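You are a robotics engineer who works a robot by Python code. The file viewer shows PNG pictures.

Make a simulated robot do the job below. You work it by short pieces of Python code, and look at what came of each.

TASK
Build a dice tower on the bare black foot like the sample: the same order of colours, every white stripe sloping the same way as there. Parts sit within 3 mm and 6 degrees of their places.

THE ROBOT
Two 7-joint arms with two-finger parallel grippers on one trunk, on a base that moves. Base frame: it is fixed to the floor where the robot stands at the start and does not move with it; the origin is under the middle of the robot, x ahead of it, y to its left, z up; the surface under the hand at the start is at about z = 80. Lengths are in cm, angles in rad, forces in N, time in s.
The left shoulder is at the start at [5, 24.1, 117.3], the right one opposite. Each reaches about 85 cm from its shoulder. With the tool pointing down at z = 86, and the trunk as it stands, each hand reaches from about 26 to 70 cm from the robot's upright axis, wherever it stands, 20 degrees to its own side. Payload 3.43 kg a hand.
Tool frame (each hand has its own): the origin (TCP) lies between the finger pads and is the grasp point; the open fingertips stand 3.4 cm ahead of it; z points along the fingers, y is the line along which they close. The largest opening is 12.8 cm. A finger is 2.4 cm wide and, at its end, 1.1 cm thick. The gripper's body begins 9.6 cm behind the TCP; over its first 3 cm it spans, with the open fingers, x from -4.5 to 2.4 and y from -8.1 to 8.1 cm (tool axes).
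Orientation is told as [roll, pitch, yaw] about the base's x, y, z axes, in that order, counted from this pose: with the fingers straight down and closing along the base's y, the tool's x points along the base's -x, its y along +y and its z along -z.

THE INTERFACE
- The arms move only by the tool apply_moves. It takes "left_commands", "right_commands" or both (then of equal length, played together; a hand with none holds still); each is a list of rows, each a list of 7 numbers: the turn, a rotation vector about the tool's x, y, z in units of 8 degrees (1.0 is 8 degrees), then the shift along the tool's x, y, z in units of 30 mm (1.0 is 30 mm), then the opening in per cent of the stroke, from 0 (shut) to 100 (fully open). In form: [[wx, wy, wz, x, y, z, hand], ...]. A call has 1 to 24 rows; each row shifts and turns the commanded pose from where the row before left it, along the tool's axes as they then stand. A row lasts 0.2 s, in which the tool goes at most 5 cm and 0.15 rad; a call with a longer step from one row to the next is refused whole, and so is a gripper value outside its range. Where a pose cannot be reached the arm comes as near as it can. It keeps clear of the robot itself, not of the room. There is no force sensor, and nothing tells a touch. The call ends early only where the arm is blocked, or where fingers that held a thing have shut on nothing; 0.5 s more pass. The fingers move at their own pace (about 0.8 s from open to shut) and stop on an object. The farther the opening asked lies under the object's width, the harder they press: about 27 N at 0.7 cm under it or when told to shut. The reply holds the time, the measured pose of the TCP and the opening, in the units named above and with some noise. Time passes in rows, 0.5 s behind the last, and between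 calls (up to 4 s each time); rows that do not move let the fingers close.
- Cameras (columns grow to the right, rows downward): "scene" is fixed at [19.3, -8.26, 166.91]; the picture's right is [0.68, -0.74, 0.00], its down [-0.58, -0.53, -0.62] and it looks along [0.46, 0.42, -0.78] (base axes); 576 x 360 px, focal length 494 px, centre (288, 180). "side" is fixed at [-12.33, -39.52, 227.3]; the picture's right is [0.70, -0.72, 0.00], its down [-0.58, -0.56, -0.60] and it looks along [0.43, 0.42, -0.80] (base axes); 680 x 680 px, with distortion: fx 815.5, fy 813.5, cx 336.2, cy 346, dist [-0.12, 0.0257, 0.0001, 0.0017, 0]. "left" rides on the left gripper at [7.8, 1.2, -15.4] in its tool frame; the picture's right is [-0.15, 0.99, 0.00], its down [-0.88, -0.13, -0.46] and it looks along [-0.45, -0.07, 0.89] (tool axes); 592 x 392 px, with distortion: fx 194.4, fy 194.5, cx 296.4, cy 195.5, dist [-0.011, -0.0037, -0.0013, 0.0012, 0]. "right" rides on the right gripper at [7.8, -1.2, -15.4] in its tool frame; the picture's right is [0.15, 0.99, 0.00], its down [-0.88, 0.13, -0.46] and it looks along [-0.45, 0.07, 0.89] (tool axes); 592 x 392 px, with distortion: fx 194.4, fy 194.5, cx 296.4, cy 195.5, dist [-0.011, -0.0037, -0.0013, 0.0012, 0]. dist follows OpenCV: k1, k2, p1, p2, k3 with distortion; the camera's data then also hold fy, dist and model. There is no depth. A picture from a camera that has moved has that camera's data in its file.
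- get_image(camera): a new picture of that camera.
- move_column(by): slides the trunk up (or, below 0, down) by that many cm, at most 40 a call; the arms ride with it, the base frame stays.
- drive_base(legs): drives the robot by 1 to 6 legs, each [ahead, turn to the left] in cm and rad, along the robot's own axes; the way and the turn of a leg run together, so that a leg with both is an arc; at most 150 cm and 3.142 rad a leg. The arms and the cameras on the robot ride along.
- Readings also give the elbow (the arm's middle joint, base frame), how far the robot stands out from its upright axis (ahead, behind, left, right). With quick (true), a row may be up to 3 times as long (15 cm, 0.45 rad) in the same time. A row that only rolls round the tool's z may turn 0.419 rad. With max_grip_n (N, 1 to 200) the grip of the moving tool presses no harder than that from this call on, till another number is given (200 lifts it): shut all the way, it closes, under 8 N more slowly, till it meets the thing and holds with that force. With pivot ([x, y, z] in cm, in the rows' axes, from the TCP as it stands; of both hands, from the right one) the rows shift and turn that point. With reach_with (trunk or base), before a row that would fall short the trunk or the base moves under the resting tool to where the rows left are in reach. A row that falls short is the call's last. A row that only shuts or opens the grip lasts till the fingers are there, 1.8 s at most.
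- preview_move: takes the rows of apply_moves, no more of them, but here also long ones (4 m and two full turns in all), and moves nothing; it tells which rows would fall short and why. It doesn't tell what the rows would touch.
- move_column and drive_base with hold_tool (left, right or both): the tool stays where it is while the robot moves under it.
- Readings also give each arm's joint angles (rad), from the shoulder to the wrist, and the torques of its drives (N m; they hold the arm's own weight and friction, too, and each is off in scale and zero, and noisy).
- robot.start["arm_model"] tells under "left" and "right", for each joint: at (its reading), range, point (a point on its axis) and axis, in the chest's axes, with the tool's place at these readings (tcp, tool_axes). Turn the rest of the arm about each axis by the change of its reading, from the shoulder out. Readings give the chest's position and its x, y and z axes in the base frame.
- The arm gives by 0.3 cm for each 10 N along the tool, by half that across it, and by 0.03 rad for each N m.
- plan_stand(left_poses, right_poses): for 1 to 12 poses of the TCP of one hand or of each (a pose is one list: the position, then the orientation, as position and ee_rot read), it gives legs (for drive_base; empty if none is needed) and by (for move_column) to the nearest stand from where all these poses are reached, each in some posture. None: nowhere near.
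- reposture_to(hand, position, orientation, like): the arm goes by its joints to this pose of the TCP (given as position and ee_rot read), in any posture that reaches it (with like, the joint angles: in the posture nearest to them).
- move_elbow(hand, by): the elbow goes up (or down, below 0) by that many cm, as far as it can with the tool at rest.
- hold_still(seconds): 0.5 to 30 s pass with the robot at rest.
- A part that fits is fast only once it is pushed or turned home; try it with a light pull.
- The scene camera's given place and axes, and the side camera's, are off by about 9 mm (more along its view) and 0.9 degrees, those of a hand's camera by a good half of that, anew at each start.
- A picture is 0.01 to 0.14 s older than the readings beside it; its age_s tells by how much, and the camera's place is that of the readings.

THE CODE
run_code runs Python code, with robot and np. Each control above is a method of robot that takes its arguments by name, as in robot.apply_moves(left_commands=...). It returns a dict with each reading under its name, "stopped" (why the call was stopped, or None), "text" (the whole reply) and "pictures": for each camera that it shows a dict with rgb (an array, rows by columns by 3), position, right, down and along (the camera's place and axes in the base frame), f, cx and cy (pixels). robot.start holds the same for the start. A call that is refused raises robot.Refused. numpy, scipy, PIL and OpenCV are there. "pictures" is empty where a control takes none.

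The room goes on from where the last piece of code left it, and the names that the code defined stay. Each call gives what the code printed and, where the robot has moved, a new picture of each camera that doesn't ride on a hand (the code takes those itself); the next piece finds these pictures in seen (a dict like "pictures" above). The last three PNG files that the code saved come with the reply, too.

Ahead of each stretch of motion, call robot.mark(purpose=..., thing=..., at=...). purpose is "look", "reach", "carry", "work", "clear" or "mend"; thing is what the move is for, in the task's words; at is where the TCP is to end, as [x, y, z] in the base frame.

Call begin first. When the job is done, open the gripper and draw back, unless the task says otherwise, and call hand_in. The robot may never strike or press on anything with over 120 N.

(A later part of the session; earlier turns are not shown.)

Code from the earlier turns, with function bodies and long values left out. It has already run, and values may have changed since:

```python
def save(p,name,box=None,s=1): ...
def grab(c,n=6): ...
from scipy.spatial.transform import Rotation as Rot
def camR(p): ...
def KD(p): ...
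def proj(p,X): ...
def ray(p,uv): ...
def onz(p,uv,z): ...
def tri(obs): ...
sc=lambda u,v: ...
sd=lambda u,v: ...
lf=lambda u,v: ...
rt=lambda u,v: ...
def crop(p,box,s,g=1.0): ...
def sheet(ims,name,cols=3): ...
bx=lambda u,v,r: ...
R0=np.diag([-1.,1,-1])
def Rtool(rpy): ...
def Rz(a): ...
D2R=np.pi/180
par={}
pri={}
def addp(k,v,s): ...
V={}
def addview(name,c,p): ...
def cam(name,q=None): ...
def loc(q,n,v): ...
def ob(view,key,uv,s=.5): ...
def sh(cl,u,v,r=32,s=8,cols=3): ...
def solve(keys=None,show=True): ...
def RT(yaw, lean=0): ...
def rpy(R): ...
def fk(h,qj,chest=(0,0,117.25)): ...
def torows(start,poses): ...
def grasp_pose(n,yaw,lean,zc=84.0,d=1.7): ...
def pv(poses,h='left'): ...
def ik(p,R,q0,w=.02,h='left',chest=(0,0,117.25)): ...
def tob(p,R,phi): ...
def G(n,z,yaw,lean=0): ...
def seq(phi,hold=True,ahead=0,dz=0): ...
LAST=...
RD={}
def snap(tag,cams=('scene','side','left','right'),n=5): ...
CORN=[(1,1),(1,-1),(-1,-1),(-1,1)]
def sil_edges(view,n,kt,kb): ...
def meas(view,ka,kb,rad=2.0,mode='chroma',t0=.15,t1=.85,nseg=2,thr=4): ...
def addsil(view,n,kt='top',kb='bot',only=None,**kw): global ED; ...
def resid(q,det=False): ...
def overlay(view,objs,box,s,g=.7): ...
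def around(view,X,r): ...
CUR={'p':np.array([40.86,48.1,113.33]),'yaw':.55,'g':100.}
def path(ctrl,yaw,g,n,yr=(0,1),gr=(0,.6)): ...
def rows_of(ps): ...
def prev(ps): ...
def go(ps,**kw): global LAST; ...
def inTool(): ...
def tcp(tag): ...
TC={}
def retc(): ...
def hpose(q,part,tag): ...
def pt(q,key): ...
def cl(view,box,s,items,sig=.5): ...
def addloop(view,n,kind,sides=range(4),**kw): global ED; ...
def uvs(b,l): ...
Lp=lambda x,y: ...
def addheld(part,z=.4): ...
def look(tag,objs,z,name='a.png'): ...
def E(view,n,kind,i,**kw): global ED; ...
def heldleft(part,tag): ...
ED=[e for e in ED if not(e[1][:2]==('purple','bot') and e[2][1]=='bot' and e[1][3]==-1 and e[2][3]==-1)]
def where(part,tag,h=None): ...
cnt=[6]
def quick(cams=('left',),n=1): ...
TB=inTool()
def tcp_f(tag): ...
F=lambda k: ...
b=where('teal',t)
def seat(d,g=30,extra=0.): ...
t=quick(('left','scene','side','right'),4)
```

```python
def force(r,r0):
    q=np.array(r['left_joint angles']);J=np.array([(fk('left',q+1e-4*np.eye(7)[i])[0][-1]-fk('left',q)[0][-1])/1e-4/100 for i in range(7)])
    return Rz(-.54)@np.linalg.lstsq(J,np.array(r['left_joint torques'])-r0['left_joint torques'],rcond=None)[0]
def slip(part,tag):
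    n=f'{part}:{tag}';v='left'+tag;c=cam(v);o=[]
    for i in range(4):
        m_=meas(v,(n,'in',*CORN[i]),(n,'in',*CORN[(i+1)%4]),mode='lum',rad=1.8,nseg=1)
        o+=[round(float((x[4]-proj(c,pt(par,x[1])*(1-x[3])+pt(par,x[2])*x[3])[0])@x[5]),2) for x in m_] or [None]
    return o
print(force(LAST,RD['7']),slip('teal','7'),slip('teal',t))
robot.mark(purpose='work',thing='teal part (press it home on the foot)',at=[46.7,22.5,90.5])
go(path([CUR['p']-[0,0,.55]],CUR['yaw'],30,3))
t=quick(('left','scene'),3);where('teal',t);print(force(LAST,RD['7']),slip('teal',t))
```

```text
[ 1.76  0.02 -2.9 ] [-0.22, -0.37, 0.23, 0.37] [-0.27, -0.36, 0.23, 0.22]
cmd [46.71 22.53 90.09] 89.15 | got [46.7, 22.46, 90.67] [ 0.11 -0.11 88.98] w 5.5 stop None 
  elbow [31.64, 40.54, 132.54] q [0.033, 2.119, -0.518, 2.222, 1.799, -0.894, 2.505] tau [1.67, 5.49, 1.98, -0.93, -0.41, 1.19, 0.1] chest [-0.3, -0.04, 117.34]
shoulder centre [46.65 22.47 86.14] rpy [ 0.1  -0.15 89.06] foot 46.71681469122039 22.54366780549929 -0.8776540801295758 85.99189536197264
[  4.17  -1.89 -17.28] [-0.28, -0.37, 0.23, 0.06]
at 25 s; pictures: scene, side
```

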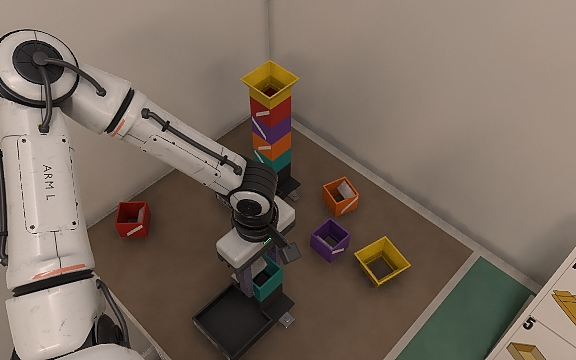

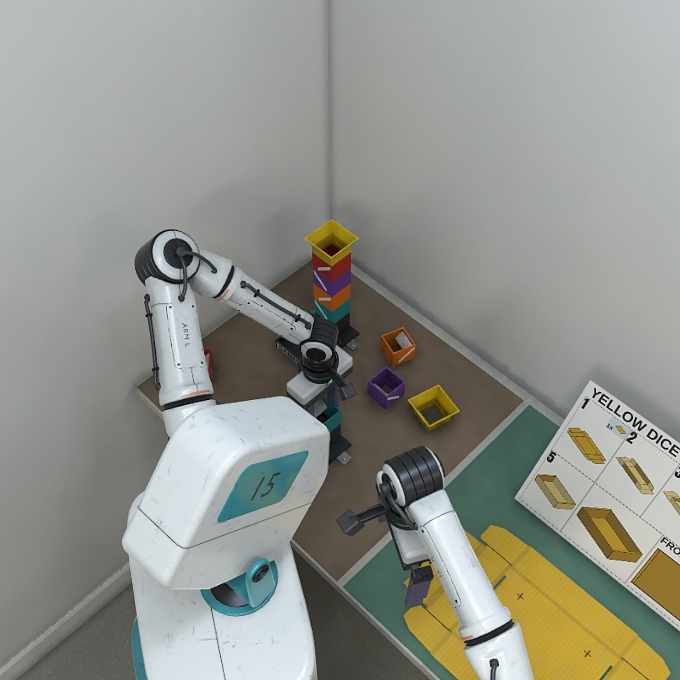

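```python
robot.mark(purpose='work',thing='teal part (light pull to check the fit)',at=[46.7,22.5,90.9])
go(path([CUR['p']+[0,0,.95]],CUR['yaw'],30,3))
t=quick(('left','scene'),3);where('teal',t);print(force(LAST,RD['7']),slip('teal',t))
sheet([crop(V[c+k],b_,8,.55) for c,b_ in [('scene',(230,245,310,325)),('left',(245,110,325,190))] for k in('8','9','10')],'a.png',3)
```

```text
cmd [46.71 22.53 91.04] 89.15 | got [46.7, 22.53, 91.03] [ 0.23 -0.23 88.98] w 5.5 stop None 
  elbow [31.22, 40.65, 132.83] q [0.045, 2.128, -0.52, 2.227, 1.812, -0.901, 2.503] tau [4.8, 9.05, 4.61, -0.93, -0.03, 0.16, 0.08] chest [-0.0, -0.0, 117.38]
shoulder centre [46.43 22.46 86.51] rpy [ 0.16 -0.16 89.11] foot 46.71681469122039 22.54366780549929 -0.8776540801295758 85.99189536197264
[0.16 0.02 1.66] [-0.29, -0.41, 0.25, 0.26]
at 25 s; pictures: scene, side, a.png
```

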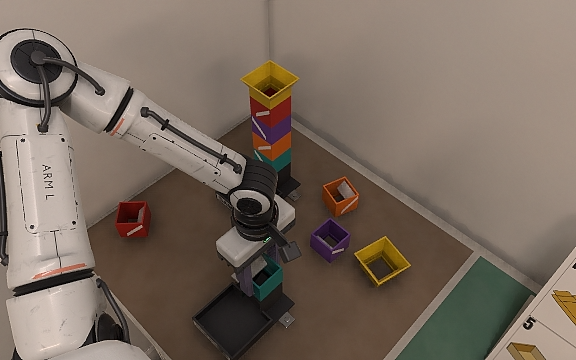

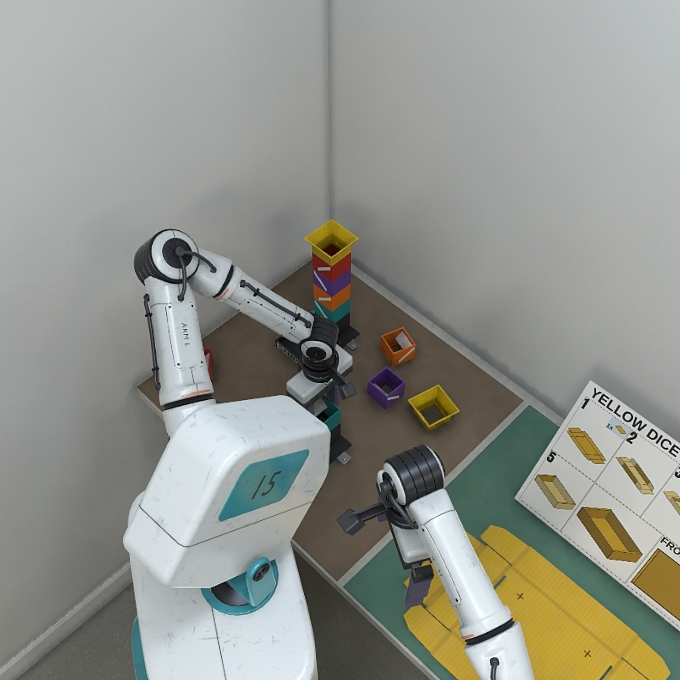

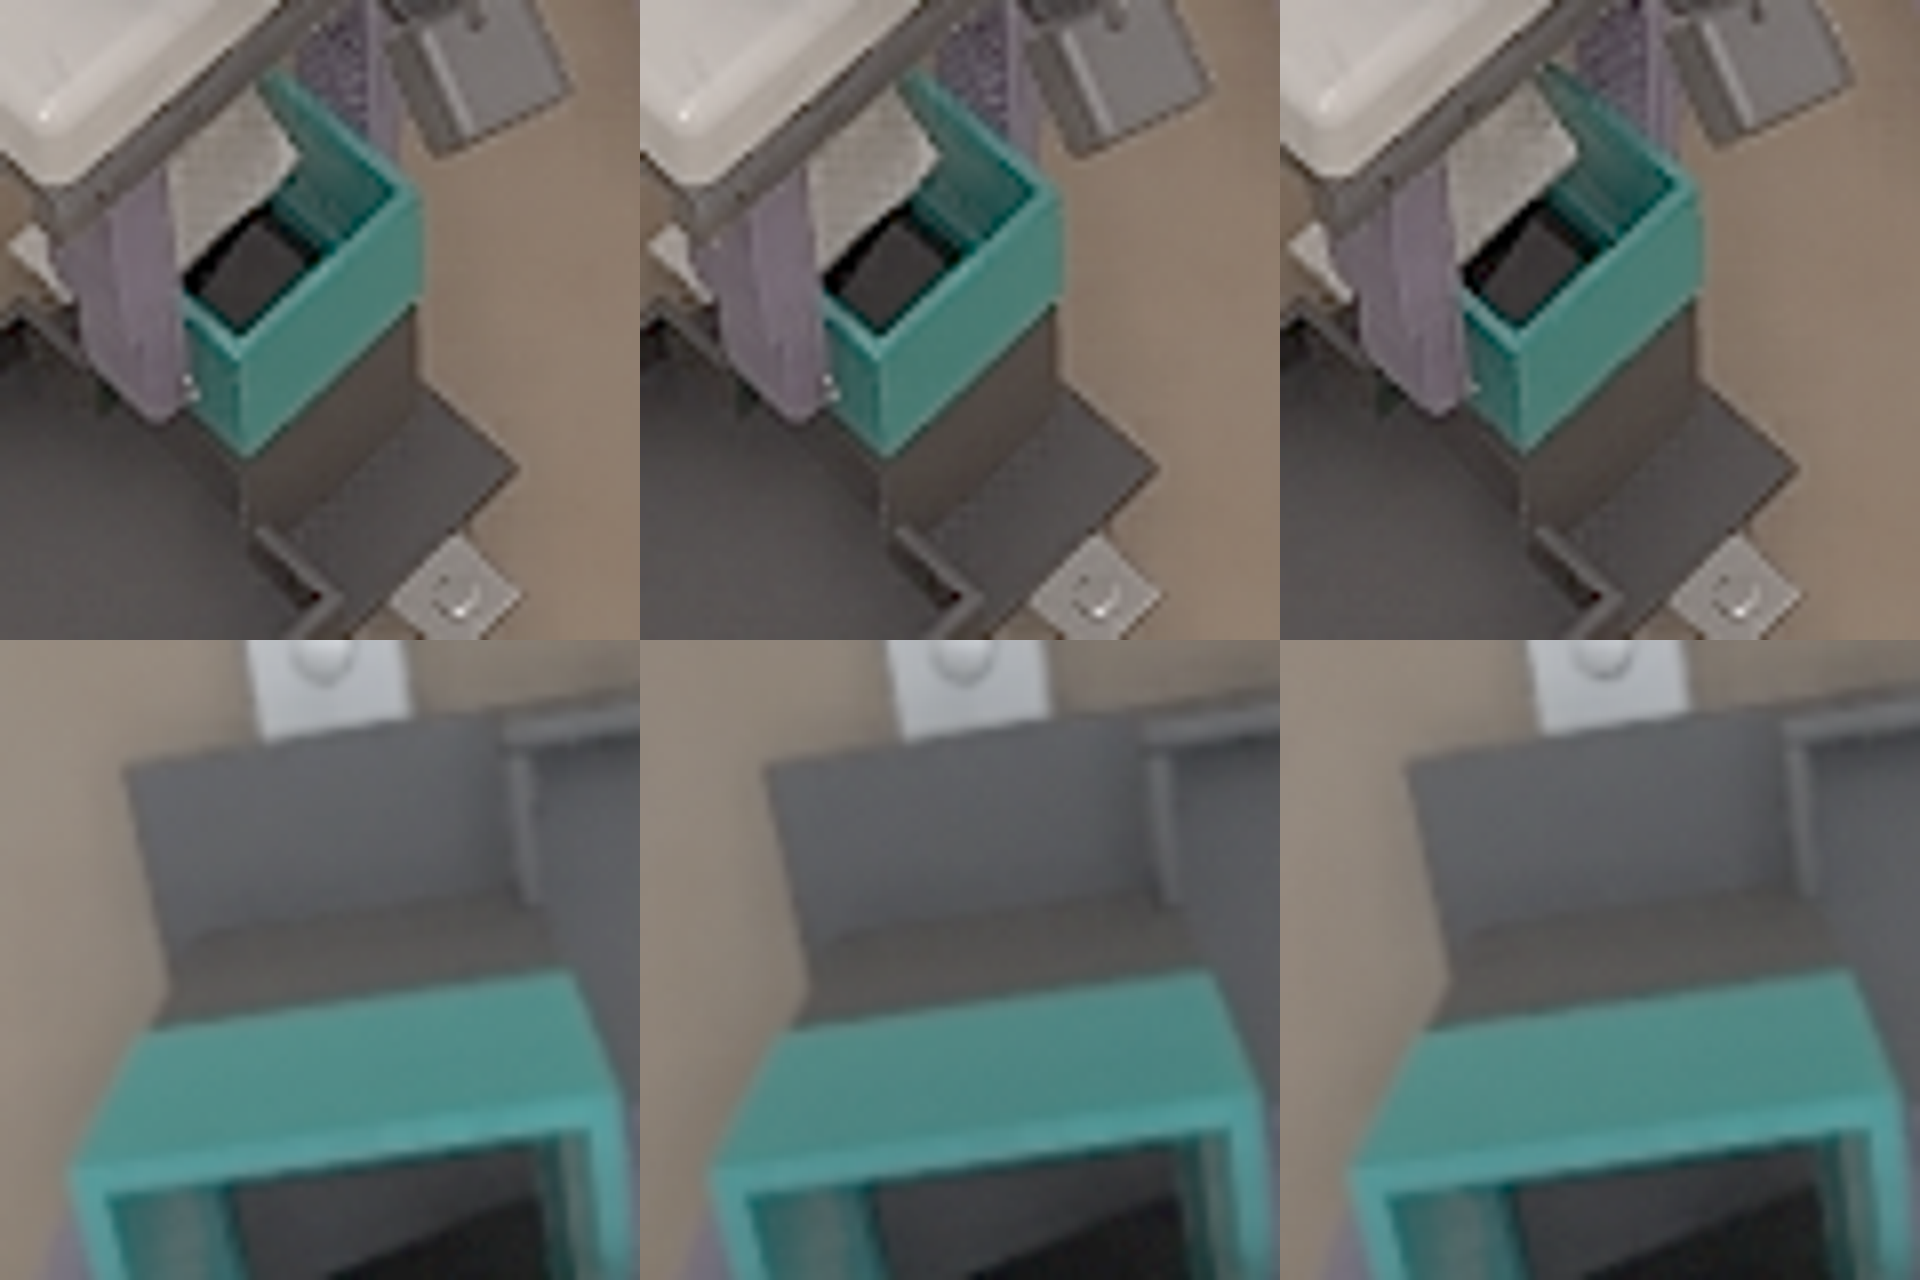

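```python
TB=inTool();print(TB[0])
NOM={}
def reg(t):
    p1,R1=tcp_f(t);p2=np.array(RD[t]['left_position']);R2=Rtool(RD[t]['left_ee_rot'])
    NOM[t]=((p1+p2)/2,Rot.from_matrix([R1,R2]).mean().as_matrix())
    for i in range(3): addp(f'left{t}_t{i}',0,.06); addp(f'left{t}_r{i}',0,.05)
    if 'right'+t in V:
        for i in range(3): addp(f'right{t}_t{i}',0,.07); addp(f'right{t}_r{i}',0,.05)
    return p1-p2
print(np.array([reg(t) for t in RD]).std(0))
print([V['right'+t]['position'] for t in('1','6','8')])
def TCP(t,q=None):
    q=q or par;p,R=NOM[t]
    return p+[q[f'left{t}_t{i}'] for i in range(3)],Rot.from_rotvec(np.array([q[f'left{t}_r{i}'] for i in range(3)])*D2R).as_matrix()@R
_cam0=cam
def cam(name,q=None):
    q=q or par
    if not name.startswith('left'): return _cam0(name,q)
    p,Rt=TCP(name[4:],q);R=TB[1]@Rt.T
    t=np.array([q[f'left_t{i}'] for i in range(3)]); w=np.array([q[f'left_r{i}'] for i in range(3)])*D2R
    o=dict(V[name]);o['position']=p+Rt@TB[0]+t@R;o['right'],o['down'],o['along']=Rot.from_rotvec(w).as_matrix().T@R
    return o
def hpose(q,part,tag):
    p,R=TCP(tag,q);B=R@R0
    return p+B@np.array([q[f'h{part}_{a}'] for a in 'xyz']),B@Rot.from_rotvec(np.array([q[f'h{part}_w{a}'] for a in 'xyz'])*D2R).as_matrix()
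_pt1=pt
def pt(q,key):
    n,kind,sx,sy=key
    if kind=='tip':
        p,R=TCP(n,q);return p+R@np.array([sx*q['fw'],sy*(RD[n]['left_gripper_width']/2+q['fo']),q['fz']])
    if kind in('tabp','tabm'):
        s=1 if kind=='tabp' else -1
        return loc(q,n,(q['tbx']+sx*q['tbw'],s*q['tby']+sy*q['tbl'],q['tbz']))
    return _pt1(q,key)
def quick(cams=('left',),n=1):
    cnt[0]+=1;t=str(cnt[0]);snap(t,cams,n);reg(t);return t
for k,v,s in [('tbx',0,1),('tby',6.5,1),('tbw',1,.3),('tbl',1,.3),('tbz',.3,.1)]: addp(k,v,s)
cl('scene1',(180,250),10,[(('foot','tabp',1,1),(597,180)),(('foot','tabp',-1,1),(510,260)),(('foot','tabp',-1,-1),(584,333)),(('foot','tabm',1,1),(1072,614)),(('foot','tabm',1,-1),(1154,692)),(('foot','tabm',-1,-1),(1066,783)),(('foot','tabm',-1,1),(985,700))])
cl('left1',(145,105),10,[(('foot','tabp',1,1),(846,676)),(('foot','tabp',-1,1),(822,580)),(('foot','tabp',-1,-1),(737,592)),(('foot','tabp',1,-1),(764,684))])
solve(['tbx','tby','tbw','tbl','tbz'],False)
def tabs(v,which,n='foot',sides=range(4)):
    for w_ in which: addloop(v,n,'tab'+w_,sides,mode='lum',rad=2,nseg=1,t0=.25,t1=.75)
for v in ['left6','left7','left8','left9','left10']: tabs(v,'m')
tabs('scene1','pm');tabs('left0','p');tabs('left1','p');tabs('side1','m');tabs('left2','p','samp')
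def heldscene(part,t,v):
    global ED
    n=f'{part}:{t}'
    E(v,n,'in',2,mode='lum',rad=1.5);E(v,n,'top',1,rad=1.8);E(v,n,'bot',2,rad=1.8,mode='lum',t1=.85 if v[1]=='c' else .5);ED+=meas(v,(n,'top',-1,-1),(n,'bot',-1,-1))
    if v[1]=='c': E(v,n,'in',3,mode='lum',rad=1.5,t0=.05,t1=.25,nseg=1);E(v,n,'bot',3,rad=1.5,t0=.05,t1=.25,nseg=1)
for t in('8','9','10'): heldscene('teal',t,'scene'+t)
heldscene('teal','8','side8');heldleft('teal','8')
for v in('right6','right8'): addsil(v,'purple',only=lambda a,b:not(a[1]==b[1]=='bot' and a[3]==b[3]==-1));tabs(v,'m')
addloop('right8','teal:8','in',[2],mode='lum',rad=1.5);ED+=meas('right8',('teal:8','top',-1,-1),('teal:8','bot',-1,-1));E('right8','teal:8','top',1);E('right8','teal:8','bot',2,mode='lum')
import time;t0=time.time();solve();print(time.time()-t0)
for t in('6','7','8','9','10'): where('teal',t)
```

```text
[  7.84   1.13 -15.39]
[0.09 0.06 0.08]
[array([ 20.08, -10.57, 130.04]), array([ 20.08, -10.58, 130.04]), array([ 19.89, -10.5 , 130.08])]
scene_t0 1.02±0.15; scene_r0 0.29±0.09; scene_t1 0.24±0.16; scene_r1 -0.16±0.09; scene_t2 -1.79±0.15; scene_r2 -0.28±0.07; side_t0 -0.24±0.27; side_r0 0.25±0.10; side_t1 0.83±0.28; side_r1 -0.01±0.09; side_t2 0.37±0.24; side_r2 0.26±0.08; left_t0 0.22±0.04; left_r0 0.14±0.08; left_t1 -0.20±0.05; left_r1 0.62±0.08; left_t2 0.06±0.10; left_r2 -0.13±0.09; right_t0 -0.20±0.15; right_r0 -0.24±0.14; right_t1 -0.31±0.17; right_r1 -0.18±0.13; right_t2 0.44±0.14; right_r2 0.40±0.11; zt 79.91±0.14; W 5.60±0.01; H 4.86±0.02; sp 0.68±0.10; hf 6.22±0.11; Wy 7.86±0.06; Hy 3.87±0.10; Hc 2.00±1.00; L 12.41±0.05; T 5.42±0.05; ht 2.34±0.14; wall 0.33±0.01; teal_x 61.42±0.04; teal_y 53.59±0.04; teal_a -4.41±0.29; red_x 39.91±0.04; red_y 53.42±0.04; red_a -44.46±0.43; orange_x 73.73±0.05; orange_y 25.65±0.05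; orange_a -19.30±0.61; purple_x 63.79±0.05; purple_y 20.18±0.04; purple_a -1.87±0.65; yellow_x 66.56±0.09; yellow_y 9.51±0.07; yellow_a -15.66±0.55; samp_x 69.03±0.05; samp_y 41.12±0.05; samp_a -1.22±0.29; foot_x 46.65±0.04; foot_y 22.56±0.04; foot_a -1.13±0.15; fw 1.17±0.02; fo 0.03±0.03; fz 3.37±0.08; tealb_x 56.77±0.04; tealb_y 55.48±0.04; tealb_a -19.63±0.26; hteal_x 0.00±0.04; hteal_y 0.01±0.02; hteal_z 0.47±0.10; hteal_wx -0.14±0.24; hteal_wy -0.07±0.20; hteal_wz 0.03±0.23; tbx 0.00±0.03; tby 6.61±0.02; tbw 1.16±0.01; tbl 1.07±0.01; tbz 0.35±0.09
scene0 pts rms 0.46 []
side0 pts rms 0.36 []
left0 pts rms 0.58 [(('orange', 'top', -1, 1), array([-1. ,  1.6]))]
left0 26 edges rms 0.27 []
right0 pts rms 0.62 [(('foot', 'tray', 0, -1), array([1.7, 1.7]))]
right0 22 edges rms 0.24 []
scene1 pts rms 0.29 []
scene1 69 edges rms 0.29 [(('teal', 'top', 1, -1), ('bot', 1, -1), -1.2), (('purple', 'top', 1, 1), ('top', 1, -1), -1.4)]
side1 pts rms 0.12 []
side1 54 edges rms 0.17 []
left1 pts rms 0.34 []
left1 26 edges rms 0.28 []
right1 12 edges rms 0.25 []
scene2 pts rms 0.14 []
side2 pts rms 0.26 []
left2 pts rms 0.25 []
left2 24 edges rms 0.2 []
scene3 9 edges rms 0.48 [(('tealb', 'bot', -1, 1), ('top', -1, 1), -1.2)]
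side3 9 edges rms 0.21 []
left3 pts rms 0.39 []
left3 16 edges rms 0.08 []
left4 11 edges rms 0.14 []
scene6 14 edges rms 0.05 []
side6 8 edges rms 0.07 []
left6 24 edges rms 0.14 []
right6 21 edges rms 0.26 []
left7 4 edges rms 0.11 []
left8 20 edges rms 0.14 []
scene8 10 edges rms 0.09 []
side8 8 edges rms 0.08 []
right8 20 edges rms 0.23 []
left9 4 edges rms 0.11 []
scene9 10 edges rms 0.1 []
left10 3 edges rms 0.18 []
scene10 10 edges rms 0.16 []
6.754886865615845
shoulder centre [46.65 22.64 90.42] rpy [ 0.04 -0.21 89.12] foot 46.64771773208635 22.56272909592014 -1.126031677434038 86.13016832762682
shoulder centre [46.69 22.67 87.66] rpy [ 0.06 -0.17 88.99] foot 46.64771773208635 22.56272909592014 -1.126031677434038 86.13016832762682
shoulder centre [46.68 22.49 86.26] rpy [ 0.   -0.18 89.  ] foot 46.64771773208635 22.56272909592014 -1.126031677434038 86.13016832762682
shoulder centre [46.68 22.49 86.26] rpy [-0.02 -0.19 89.01] foot 46.64771773208635 22.56272909592014 -1.126031677434038 86.13016832762682
shoulder centre [46.64 22.51 86.6 ] rpy [ 0.06 -0.26 89.04] foot 46.64771773208635 22.56272909592014 -1.126031677434038 86.13016832762682
at 25 s; pictures: none, as the robot has not moved
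```

```python
robot.mark(purpose='work',thing='teal part (lift clear, press home firmly)',at=[46.66,22.56,90.6])
y=88.95
ps=[(np.array([46.69,22.57,z]),y,30) for z in (91.5,91.9,91.6,91.1,90.6,90.1,89.65)]
go(ps,max_grip_n=27)
t=quick(('left','scene'),3);tabs('left'+t,'m');heldscene('teal',t,'scene'+t)
vk=lambda t:[f'left{t}_{a}{i}' for a in 'tr' for i in range(3)]
solve(vk(t),False);where('teal',t);print(force(LAST,RD['7']),slip('teal',t))
```

```text
cmd [46.69 22.57 89.65] 88.95 | got [46.68, 22.59, 90.61] [-0.06 -0.17 88.98] w 5.5 stop None 
  elbow [31.67, 40.67, 132.25] q [0.033, 2.114, -0.518, 2.22, 1.794, -0.895, 2.508] tau [0.02, 3.83, -0.26, 0.27, -0.2, 1.47, -0.05] chest [-0.16, -0.12, 117.29]
shoulder centre [46.69 22.5  86.26] rpy [-0.22 -0.23 88.97] foot 46.64771773208635 22.56272909592014 -1.126031677434038 86.13016832762682
[  2.87  -2.27 -24.84] [-0.12, -0.09, 0.11, 0.02]
at 27 s; pictures: scene, side
```

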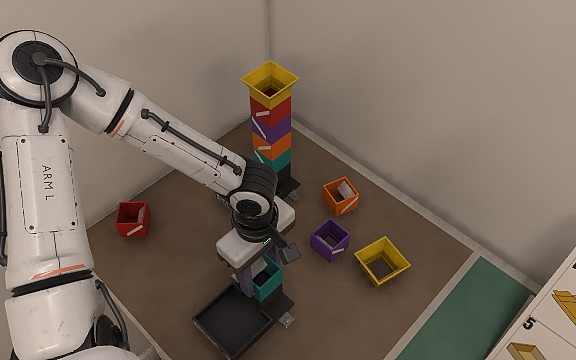

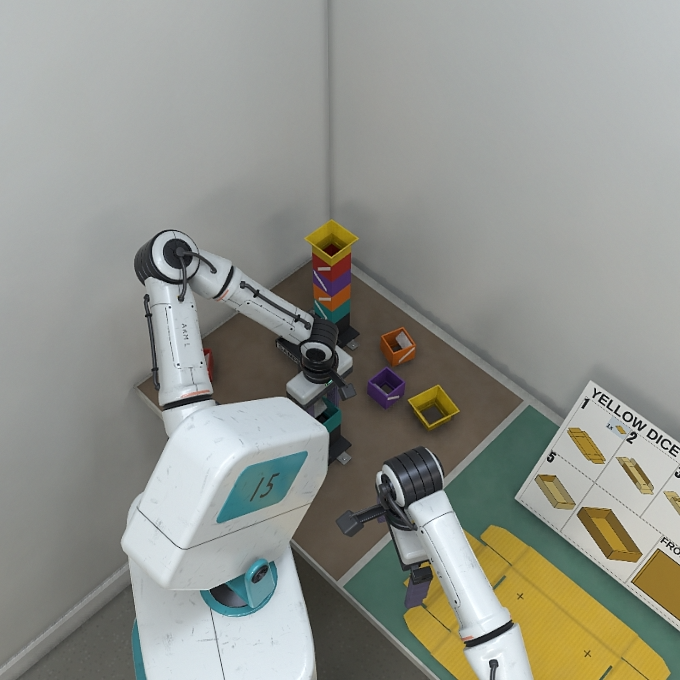

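```python
robot.mark(purpose='work',thing='teal part (light pull to check the fit)',at=[46.66,22.56,90.8])
go(path([np.array([46.69,22.58,90.92])],CUR['yaw'],30,3))
t=quick(('left','scene'),3);tabs('left'+t,'m');heldscene('teal',t,'scene'+t)
solve(vk(t),False);where('teal',t);print(force(LAST,RD['7']),slip('teal',t))
```

```text
cmd [46.69 22.58 90.92] 88.95 | got [46.75, 22.52, 90.85] [ 0.29 -0.11 88.92] w 5.49 stop None 
  elbow [31.53, 40.8, 132.64] q [0.047, 2.122, -0.524, 2.225, 1.808, -0.902, 2.501] tau [4.55, 8.92, 4.06, -0.51, -0.01, 0.05, 0.07] chest [-0.01, -0.02, 117.3]
shoulder centre [46.68 22.57 86.43] rpy [ 0.15 -0.21 89.04] foot 46.64771773208635 22.56272909592014 -1.126031677434038 86.13016832762682
[-0.8   0.39  1.17] [-0.15, -0.07, 0.15, 0.05]
at 28 s; pictures: scene, side
```

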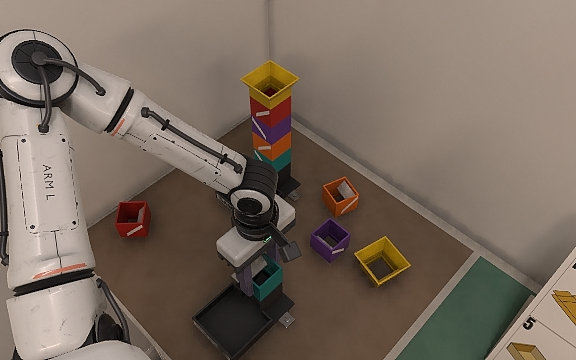

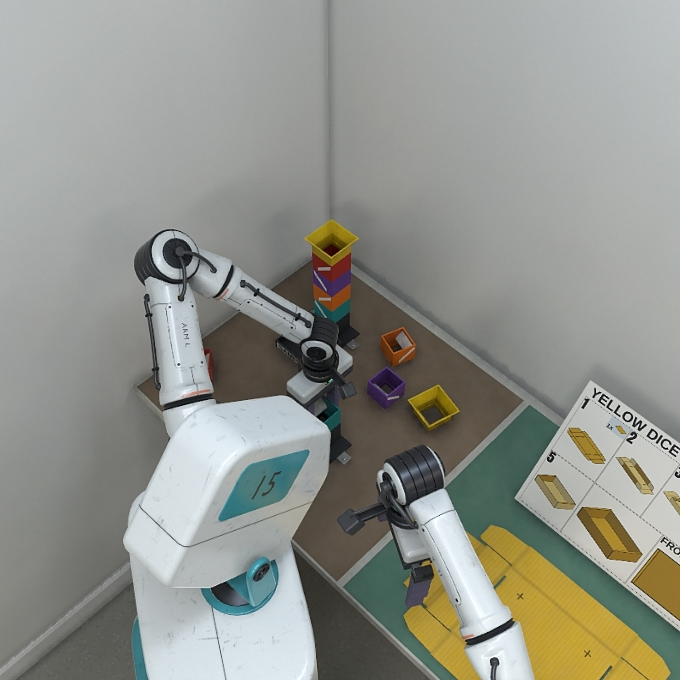

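```python
def W_(n,z,yaw): return (np.array([par[n+'_x'],par[n+'_y'],z]),yaw,60)
rest=[W_('foot',97,89),W_('orange',93,-19.3),W_('orange',85,-19.3),W_('orange',98,-19.3),W_('foot',101,-91),W_('foot',95.4,-91),W_('foot',102,-91),W_('purple',96,-2),W_('purple',85,-2),W_('purple',102,-2),W_('foot',106,-91),W_('foot',100,-91),W_('foot',107,-91),W_('red',97,45.5),W_('red',85,45.5),W_('red',105,45.5),W_('foot',111,-1),W_('foot',105,-1)]
txt=prev(rest);print(txt)
robot.mark(purpose='carry',thing='teal part onto the black foot',at=[46.67,22.56,90.66])
p=np.array([46.68,22.58,90.68])
go([(p,CUR['yaw'],30)])
robot.mark(purpose='clear',thing='teal part',at=[46.67,22.56,97])
go([(p,CUR['yaw'],66)])
t=quick(('left','scene'),3);look_=overlay('left'+t,[('foot',1,'i1')],(215,125,365,245),6,.55);look_.save('a.png')
```

```text
every row is in reach
cmd [46.68 22.58 90.68] 88.95 | got [46.72, 22.55, 90.58] [ 0.17 -0.23 88.92] w 5.49 stop None 
  elbow [31.53, 40.65, 132.6] q [0.042, 2.119, -0.524, 2.227, 1.799, -0.897, 2.506] tau [5.12, 8.4, 4.22, -0.92, 0.1, 0.09, 0.02] chest [-0.01, -0.01, 117.32]
cmd [46.68 22.58 90.68] 88.95 | got [46.73, 22.54, 90.59] [ 0.17 -0.11 88.92] w 8.49 stop None 
  elbow [31.53, 40.65, 132.6] q [0.044, 2.121, -0.524, 2.227, 1.799, -0.897, 2.506] tau [3.99, 8.74, 4.27, -0.76, 0.02, 0.0, 0.06] chest [-0.01, -0.01, 117.32]
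at 29 s; pictures: scene, side, a.png
```

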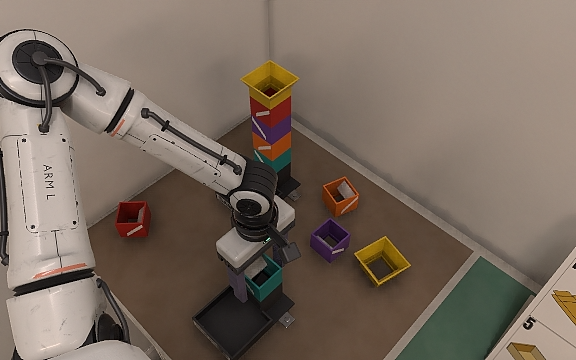

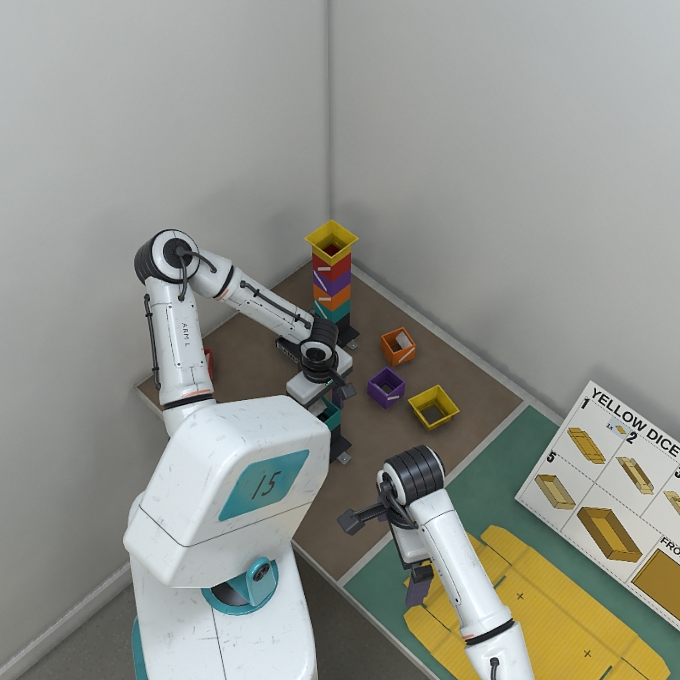

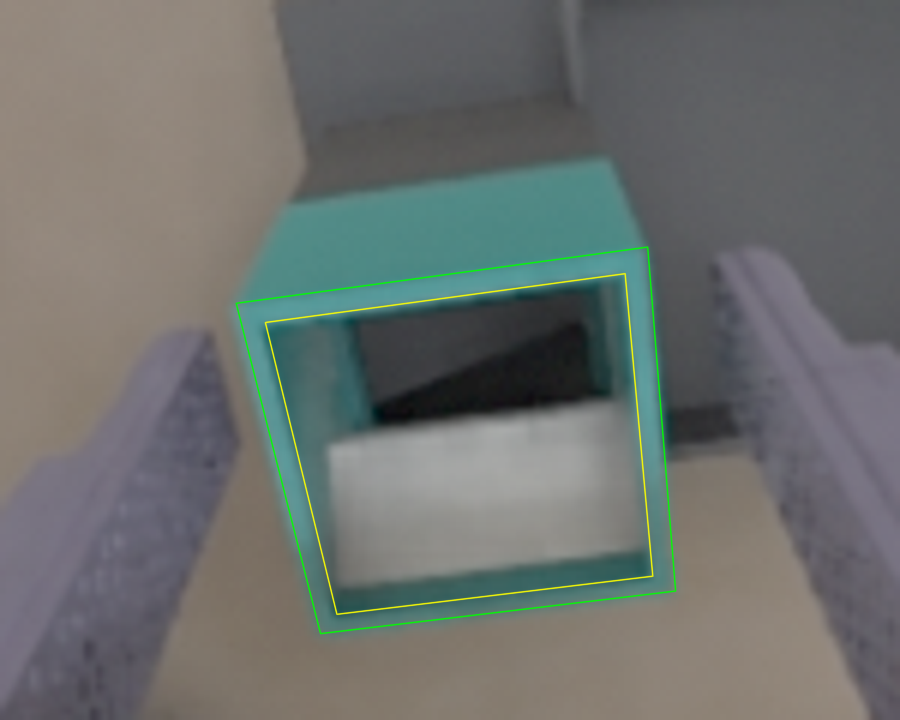

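```python
def boxpts(x,y,z,d=.7):
    g=[np.linspace(a,b,max(2,int(abs(b-a)/d)+1)) for a,b in(x,y,z)];return np.stack(np.meshgrid(*g),-1).reshape(-1,3)
def clear(ps,level,loose,held=None):
    obs={'tower':('foot',2.8,F(level)[2]),'samp':('samp',3.95,109.6)}
    for n in loose: obs[n]=(n,3.95 if n=='yellow' else 2.8,84.6 if n=='yellow' else 85.5)
    res={k:99 for k in obs};res['wall']=99;pp=[(CUR['p'],CUR['yaw'],CUR['g'])]+list(ps)
    for a,b in zip(pp,pp[1:]):
        for f in(.33,.66,1):
            p=a[0]*(1-f)+b[0]*f;R=RT(a[1]*(1-f)+b[1]*f);w=held[0] if held else (a[2]*(1-f)+b[2]*f)*.064
            X=[boxpts((-1.2,1.2),(s*w,s*(w+1.4)),(-9.6,3.4)) for s in(1,-1)]+[boxpts((-4.5,2.4),(-6.8,6.8),(-15,-9.6),2),boxpts((2,9.8),(-1,3),(-18,-14),2)]
            if held: X.append(boxpts((-held[0],held[0]),(-held[0],held[0]),(-.5,held[1]),1))
            X=np.vstack(X)@R.T+p;res['wall']=min(res['wall'],62.6-X[:,1].max())
            for k,(n,hw,zt) in obs.items():
                Y=(X-[par[n+'_x'],par[n+'_y'],0])@Rz(par[n+'_a']*D2R)
                res[k]=min(res[k],np.linalg.norm(np.maximum(np.c_[np.abs(Y[:,:2])-hw,Y[:,2]-zt],0),axis=1).min())
    rw=np.array(rows_of(ps));print({k:round(float(v),1) for k,v in res.items()},'max step',(np.linalg.norm(rw[:,3:6],axis=1).max()*3).round(1),'max turn',(np.abs(rw[:,2]).max()*8).round(1))
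    return min(res.values())
XY=lambda n,z:np.array([par[n+'_x'],par[n+'_y'],z])
ps=path([CUR['p']+[0,0,8],[60,23.5,99],XY('orange',97),XY('orange',91)],par['orange_a'],66,22,yr=(.18,.98))
if clear(ps,1,['orange','purple','yellow','red'])>.9:
    robot.mark(purpose='reach',thing='orange part',at=XY('orange',85).tolist())
    go(ps)
    t=quick(('left','scene','side','right'),4)
    sheet([overlay('left'+t,[('orange','top','bot'),('purple','top','bot'),('yellow','ytop',None)],(140,70,380,250),4),overlay('scene'+t,[('foot',1,0)],around('scene'+t,F(.5),40),9)],'a.png',2)
```

```text
{'tower': 0.9, 'samp': 4.3, 'orange': 2.5, 'purple': 4.6, 'yellow': 8.4, 'red': 25.7, 'wall': 29.7} max step 2.3 max turn 8.0
at 29 s; pictures: none, as the robot has not moved
```

```python
ps=path([CUR['p']+[0,0,4],CUR['p']+[0,0,7.5],XY('orange',98),XY('orange',91)],par['orange_a'],66,22,yr=(.2,1))
if clear(ps,1,['orange','purple','yellow','red'])>1:
    robot.mark(purpose='reach',thing='orange part',at=XY('orange',85).tolist())
    go(ps)
    t=quick(('left','scene','side','right'),4)
    sheet([overlay('left'+t,[('orange','top','bot'),('purple','top','bot'),('yellow','ytop',None)],(140,70,380,250),4),overlay('scene'+t,[('foot',1,0)],around('scene'+t,F(.5),40),9)],'a.png',2)
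```

```text
{'tower': 1.4, 'samp': 4.2, 'orange': 2.5, 'purple': 4.6, 'yellow': 8.4, 'red': 25.7, 'wall': 29.7} max step 2.3 max turn 8.0
cmd [73.73 25.65 91.  ] -19.3 | got [73.83, 25.76, 90.78] [  0.06   0.34 -19.08] w 8.49 stop None 
  elbow [45.51, 28.05, 123.53] q [-1.173, 2.265, 0.38, 0.789, 2.414, -1.216, -0.201] tau [11.38, 4.55, 3.28, -2.96, 0.09, -0.14, -0.01] chest [-0.03, 0.09, 117.48]
at 34 s; pictures: scene, side, a.png
```

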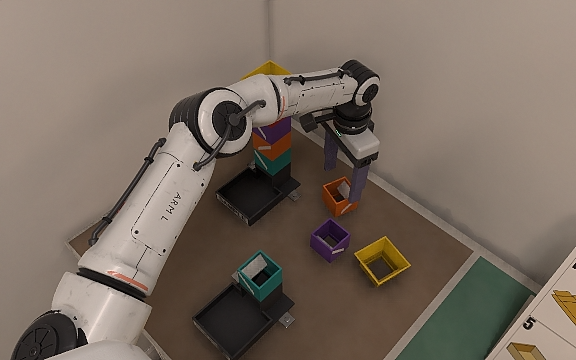

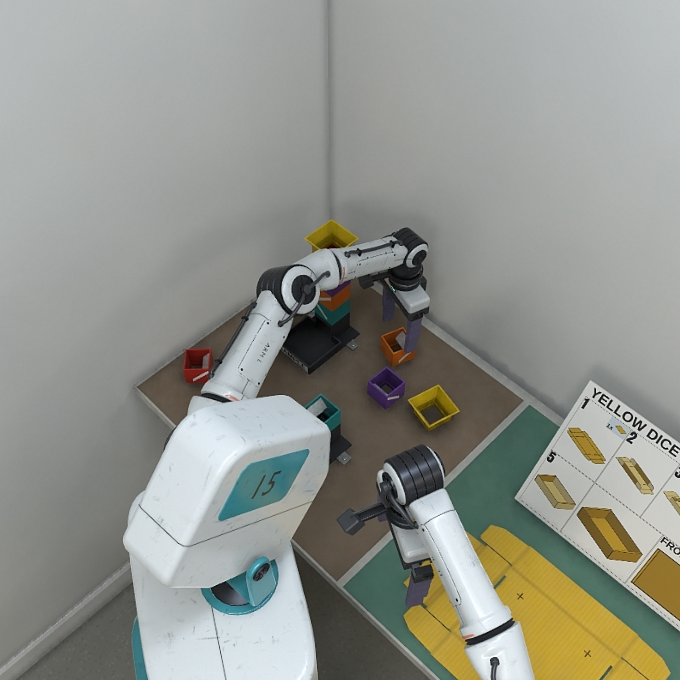

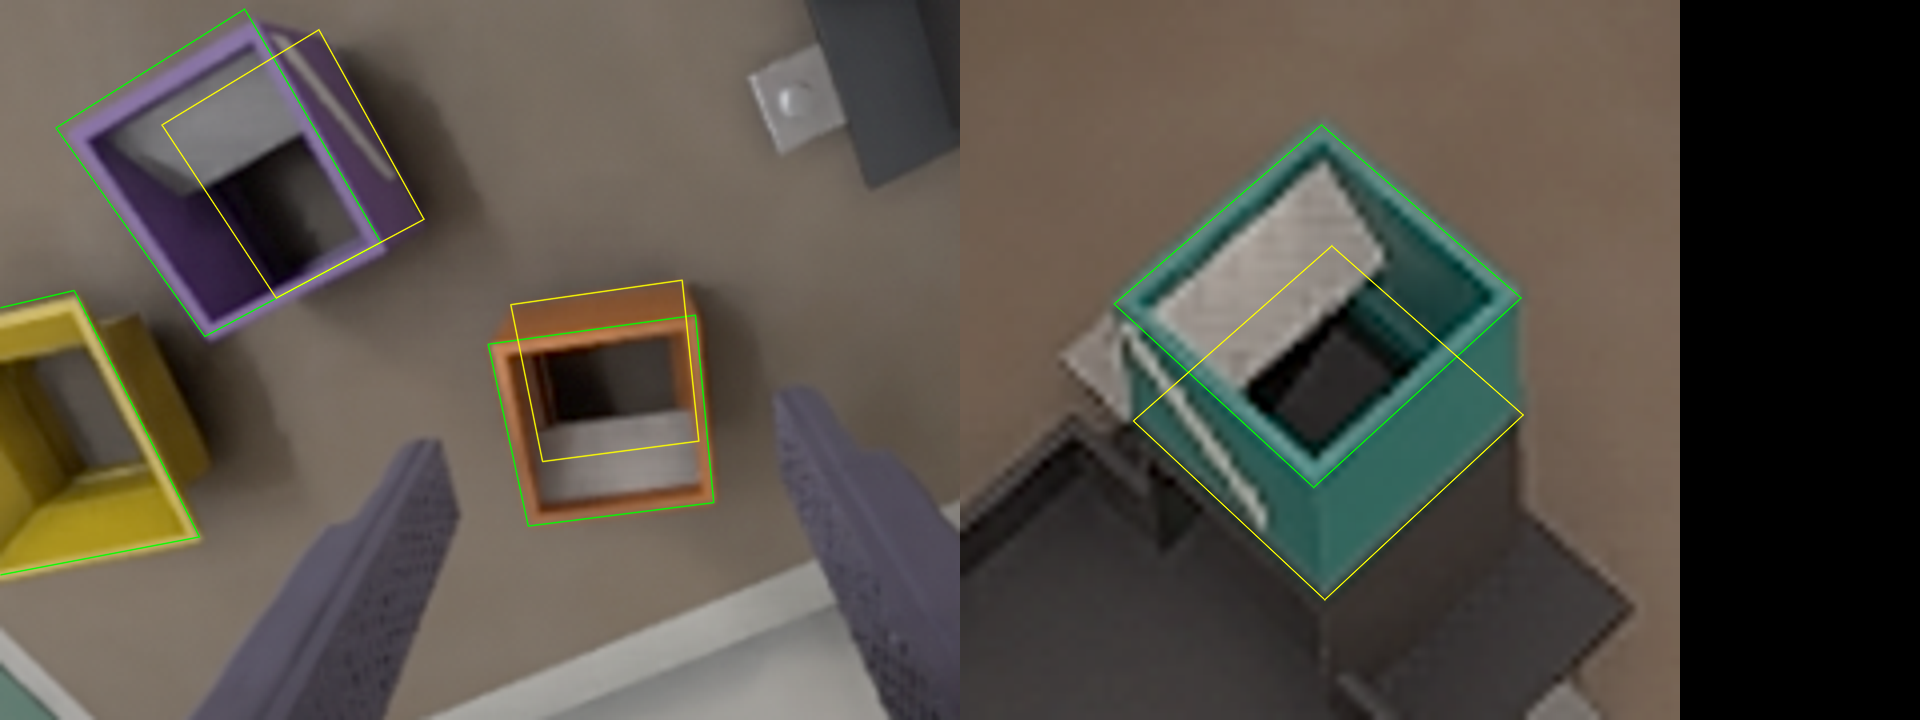

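```python
v='left'+t
for it in range(2):
    for n in('orange','purple'): addloop(v,n,'in',mode='lum',rad=2.2 if it==0 else 1.3)
    addloop(v,'orange','top',[0,1,3]);addloop(v,'orange','bot',[2]);tabs(v,'m','samp');addloop(v,'yellow','ytop',[0,1,2],rad=2)
    solve(vk(t),False)
solve(show=False)
def rep(*pre): print({k:round(x,2) for k,x in par.items() if k.startswith(pre)})
rep('orange','purple','yellow','foot','zt','sp','H','W','hf','left'+t+'_');print(TCP(t)[0])
tg=XY('orange',85.05)-np.array([.05,.05,0])
robot.mark(purpose='reach',thing='orange part',at=XY('orange',85).tolist())
go(path([tg],par['orange_a'],66,5))
t=quick(('left','scene'),3)
overlay('left'+t,[('orange','top','bot')],(200,100,400,280),4).save('a.png')
```

```text
{'zt': 79.91, 'W': 5.61, 'H': 4.86, 'sp': 0.66, 'hf': 6.24, 'Wy': 7.82, 'Hy': 3.96, 'Hc': 2.0, 'orange_x': 73.74, 'orange_y': 25.65, 'orange_a': -19.3, 'purple_x': 63.86, 'purple_y': 20.2, 'purple_a': -2.18, 'yellow_x': 66.62, 'yellow_y': 9.48, 'yellow_a': -15.51, 'foot_x': 46.65, 'foot_y': 22.55, 'foot_a': -1.05, 'left14_t0': -0.07, 'left14_r0': 0.02, 'left14_t1': -0.02, 'left14_r1': 0.0, 'left14_t2': 0.03, 'left14_r2': -0.04}
[73.8  25.75 90.83]
NOT MOVED left hand would fall short: row 3, 4 (row 3: joint 1, 5 at its end (1 is at the shoulder); short by 1.8 cm and 0.0 rad; another posture of the arm reaches the last pose; with reach_with the robot looks for a place from which the rows are in reach)
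at 34 s; pictures: scene, side, a.png
```

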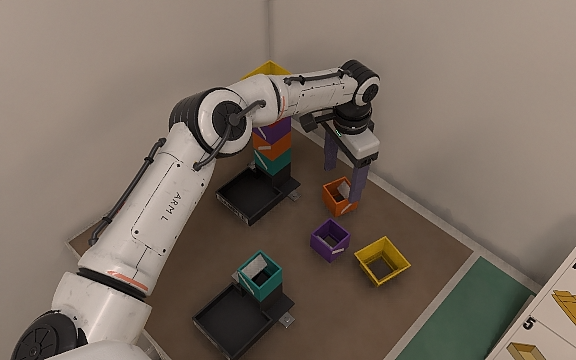

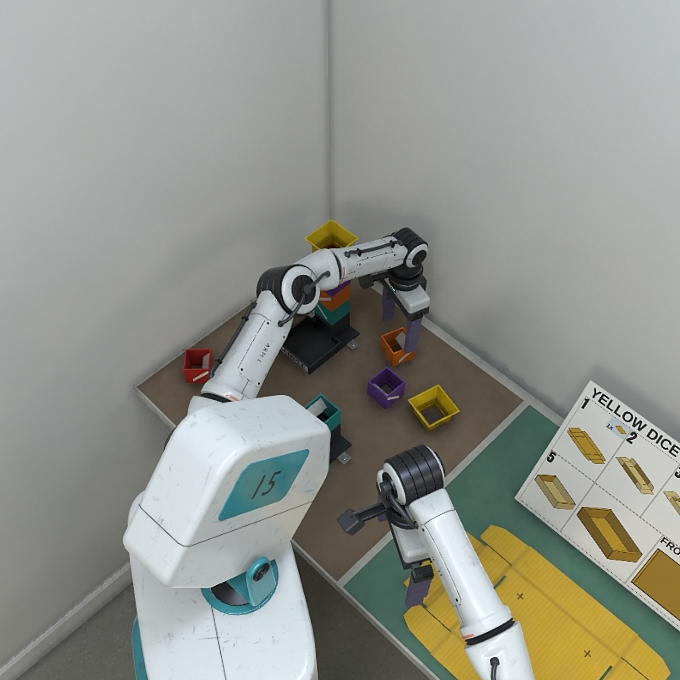

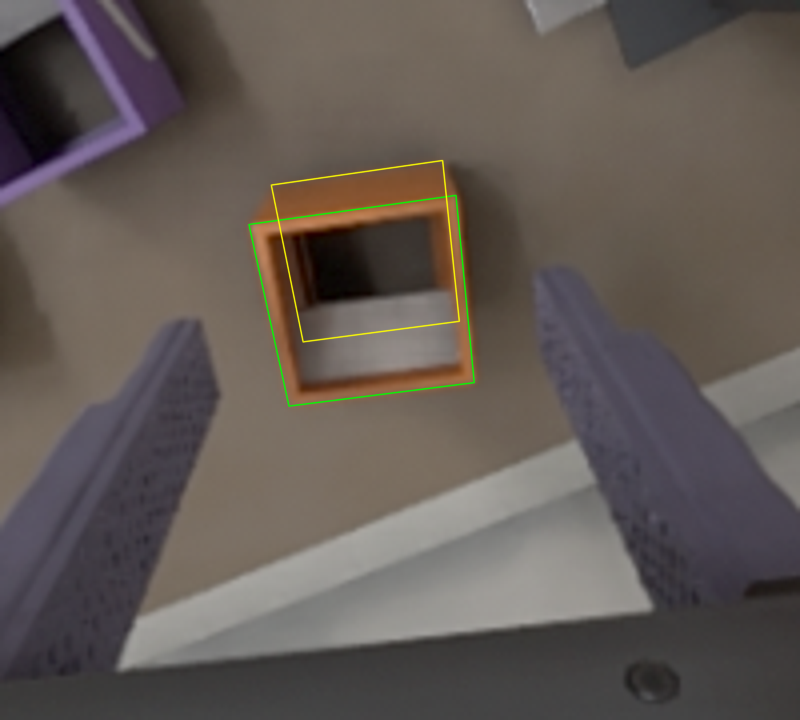

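```python
dz=5.75
rest=[W_('orange',98,-19.3),W_('foot',101,-91),W_('foot',95.4,-91),W_('foot',102,-91),W_('purple',96,-2),W_('purple',88,-2),W_('purple',86.5,-2),W_('purple',85,-2),W_('purple',102,-2),W_('foot',106,-91),W_('foot',100,-91),W_('foot',107,-91),W_('red',97,45.5),W_('red',85,45.5),W_('red',105,45.5),W_('foot',111,-1),W_('foot',105,-1),W_('foot',112,-1),W_('yellow',100,-15),W_('yellow',85,-15),W_('yellow',105,-15),W_('foot',116,-1),W_('foot',110,-1)]
txt=prev([(p+[0,0,dz],y,g) for p,y,g in rest]);print(txt)
if txt.startswith('every'):
    robot.mark(purpose='reach',thing='orange part',at=XY('orange',85.05).tolist())
    LAST=robot.move_column(by=-dz);print(LAST['text'])
    t=quick(('left','scene'),3);print(NOM[t][0])
    overlay('left'+t,[('orange','top','bot')],(200,100,400,280),4).save('a.png')
```

```text
every row is in reach
time: 35.5
left_position: [73.8, 25.78, 85.03]
left_ee_rot: [0.002, 0.005, -0.332]
left_gripper_width: 8.49
left_joint angles: [-1.169, 2.264, 0.379, 0.794, 2.414, -1.211, -0.199]
left_joint torques: [10.89, 4.38, 2.83, -2.8, 0.04, 0.08, 0.01]
left_elbow: [45.16, 28.12, 118.18]
right_position: [27.29, -13.54, 108.97]
right_ee_rot: [0.002, 0.001, -0.539]
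right_gripper_width: 12.8
right_joint angles: [1.911, 0.117, -1.21, 1.749, -1.145, 1.878, -1.381]
right_joint torques: [10.61, 2.12, 5.77, -1.62, -0.1, -0.03, 0.11]
right_elbow: [16.02, -39.91, 122.58]
trunk travel left (down, up): [-28.7, 11.4]
robot x, y, heading: [0.58, 0.12, -0.543]
stands out: [54.9, 28.0, 66.9, 31.7]
chest position: [0.05, 0.06, 111.66]
chest axes: [[0.8575, -0.5145, 0.0001], [0.5145, 0.8575, 0.0001], [-0.0001, 0.0, 1.0]]
[73.84 25.67 85.  ]
at 36 s; pictures: scene, side, a.png
```

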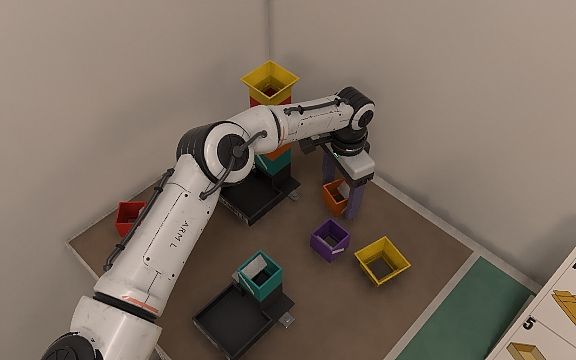

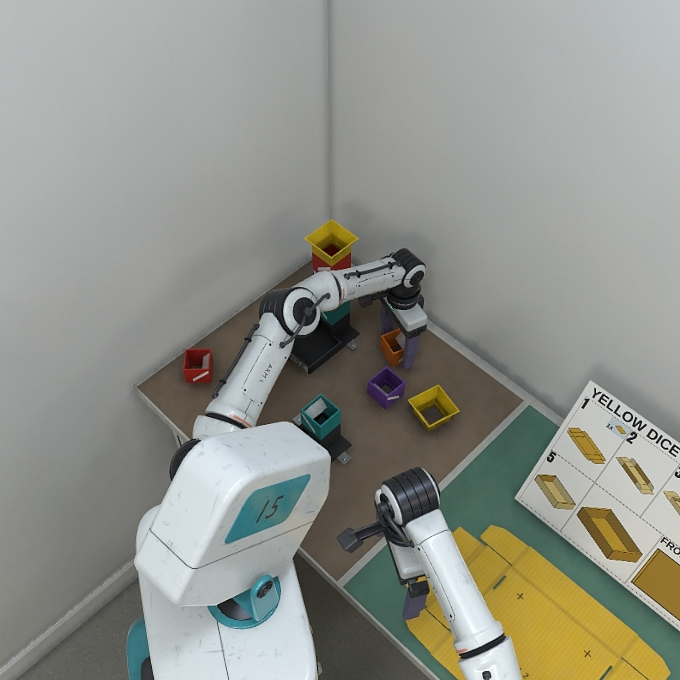

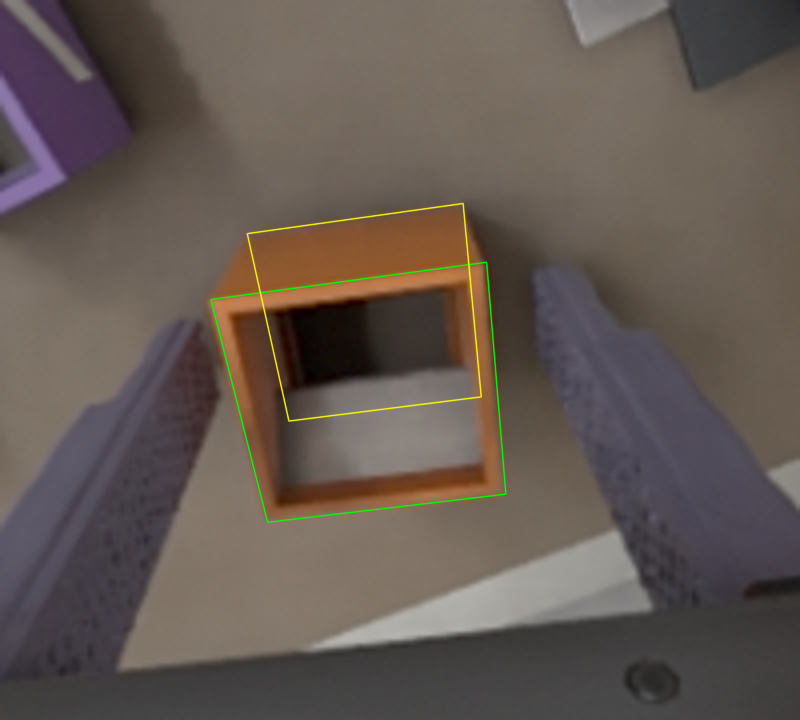

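```python
CUR['p']=np.array([73.75,25.67,85.2])
go([(CUR['p'],CUR['yaw'],30)],max_grip_n=18)
t=quick(('left',),3);addheld('orange',.43);pri['horange_z']=(.43,.06);s_=slip('orange',t);print(s_)
YF=par['foot_a']
if 5.3<LAST['left_gripper_width']<5.7 and None not in s_:
    tg=F(1)+[0,0,4.5+3.0]
    ps=path([CUR['p']+[0,0,5],CUR['p']+[-1,-.2,14],tg+[2,0,2],tg],YF-90,30,20,yr=(.25,.95))
    if clear(ps,1,['purple','yellow','red'],(2.8,5.3))>1.5:
        robot.mark(purpose='carry',thing='orange part onto the teal part',at=(F(1)+[0,0,4.5]).tolist())
        go(ps)
        t=quick(('left','scene','side','right'),4)
        look(t,[('orange:'+t,'top','bot'),('foot',1,None)],94)
```

```text
cmd [73.75 25.67 85.2 ] -19.3 | got [73.82, 25.78, 85.03] [  0.11   0.29 -19.02] w 5.52 stop None 
  elbow [45.38, 28.28, 118.09] q [-1.169, 2.265, 0.38, 0.794, 2.414, -1.213, -0.199] tau [11.03, 4.61, 2.91, -2.87, 0.07, -0.11, -0.01] chest [0.06, 0.06, 111.66]
[0.92, None, -1.02, 0.08]
at 37 s; pictures: scene, side
```

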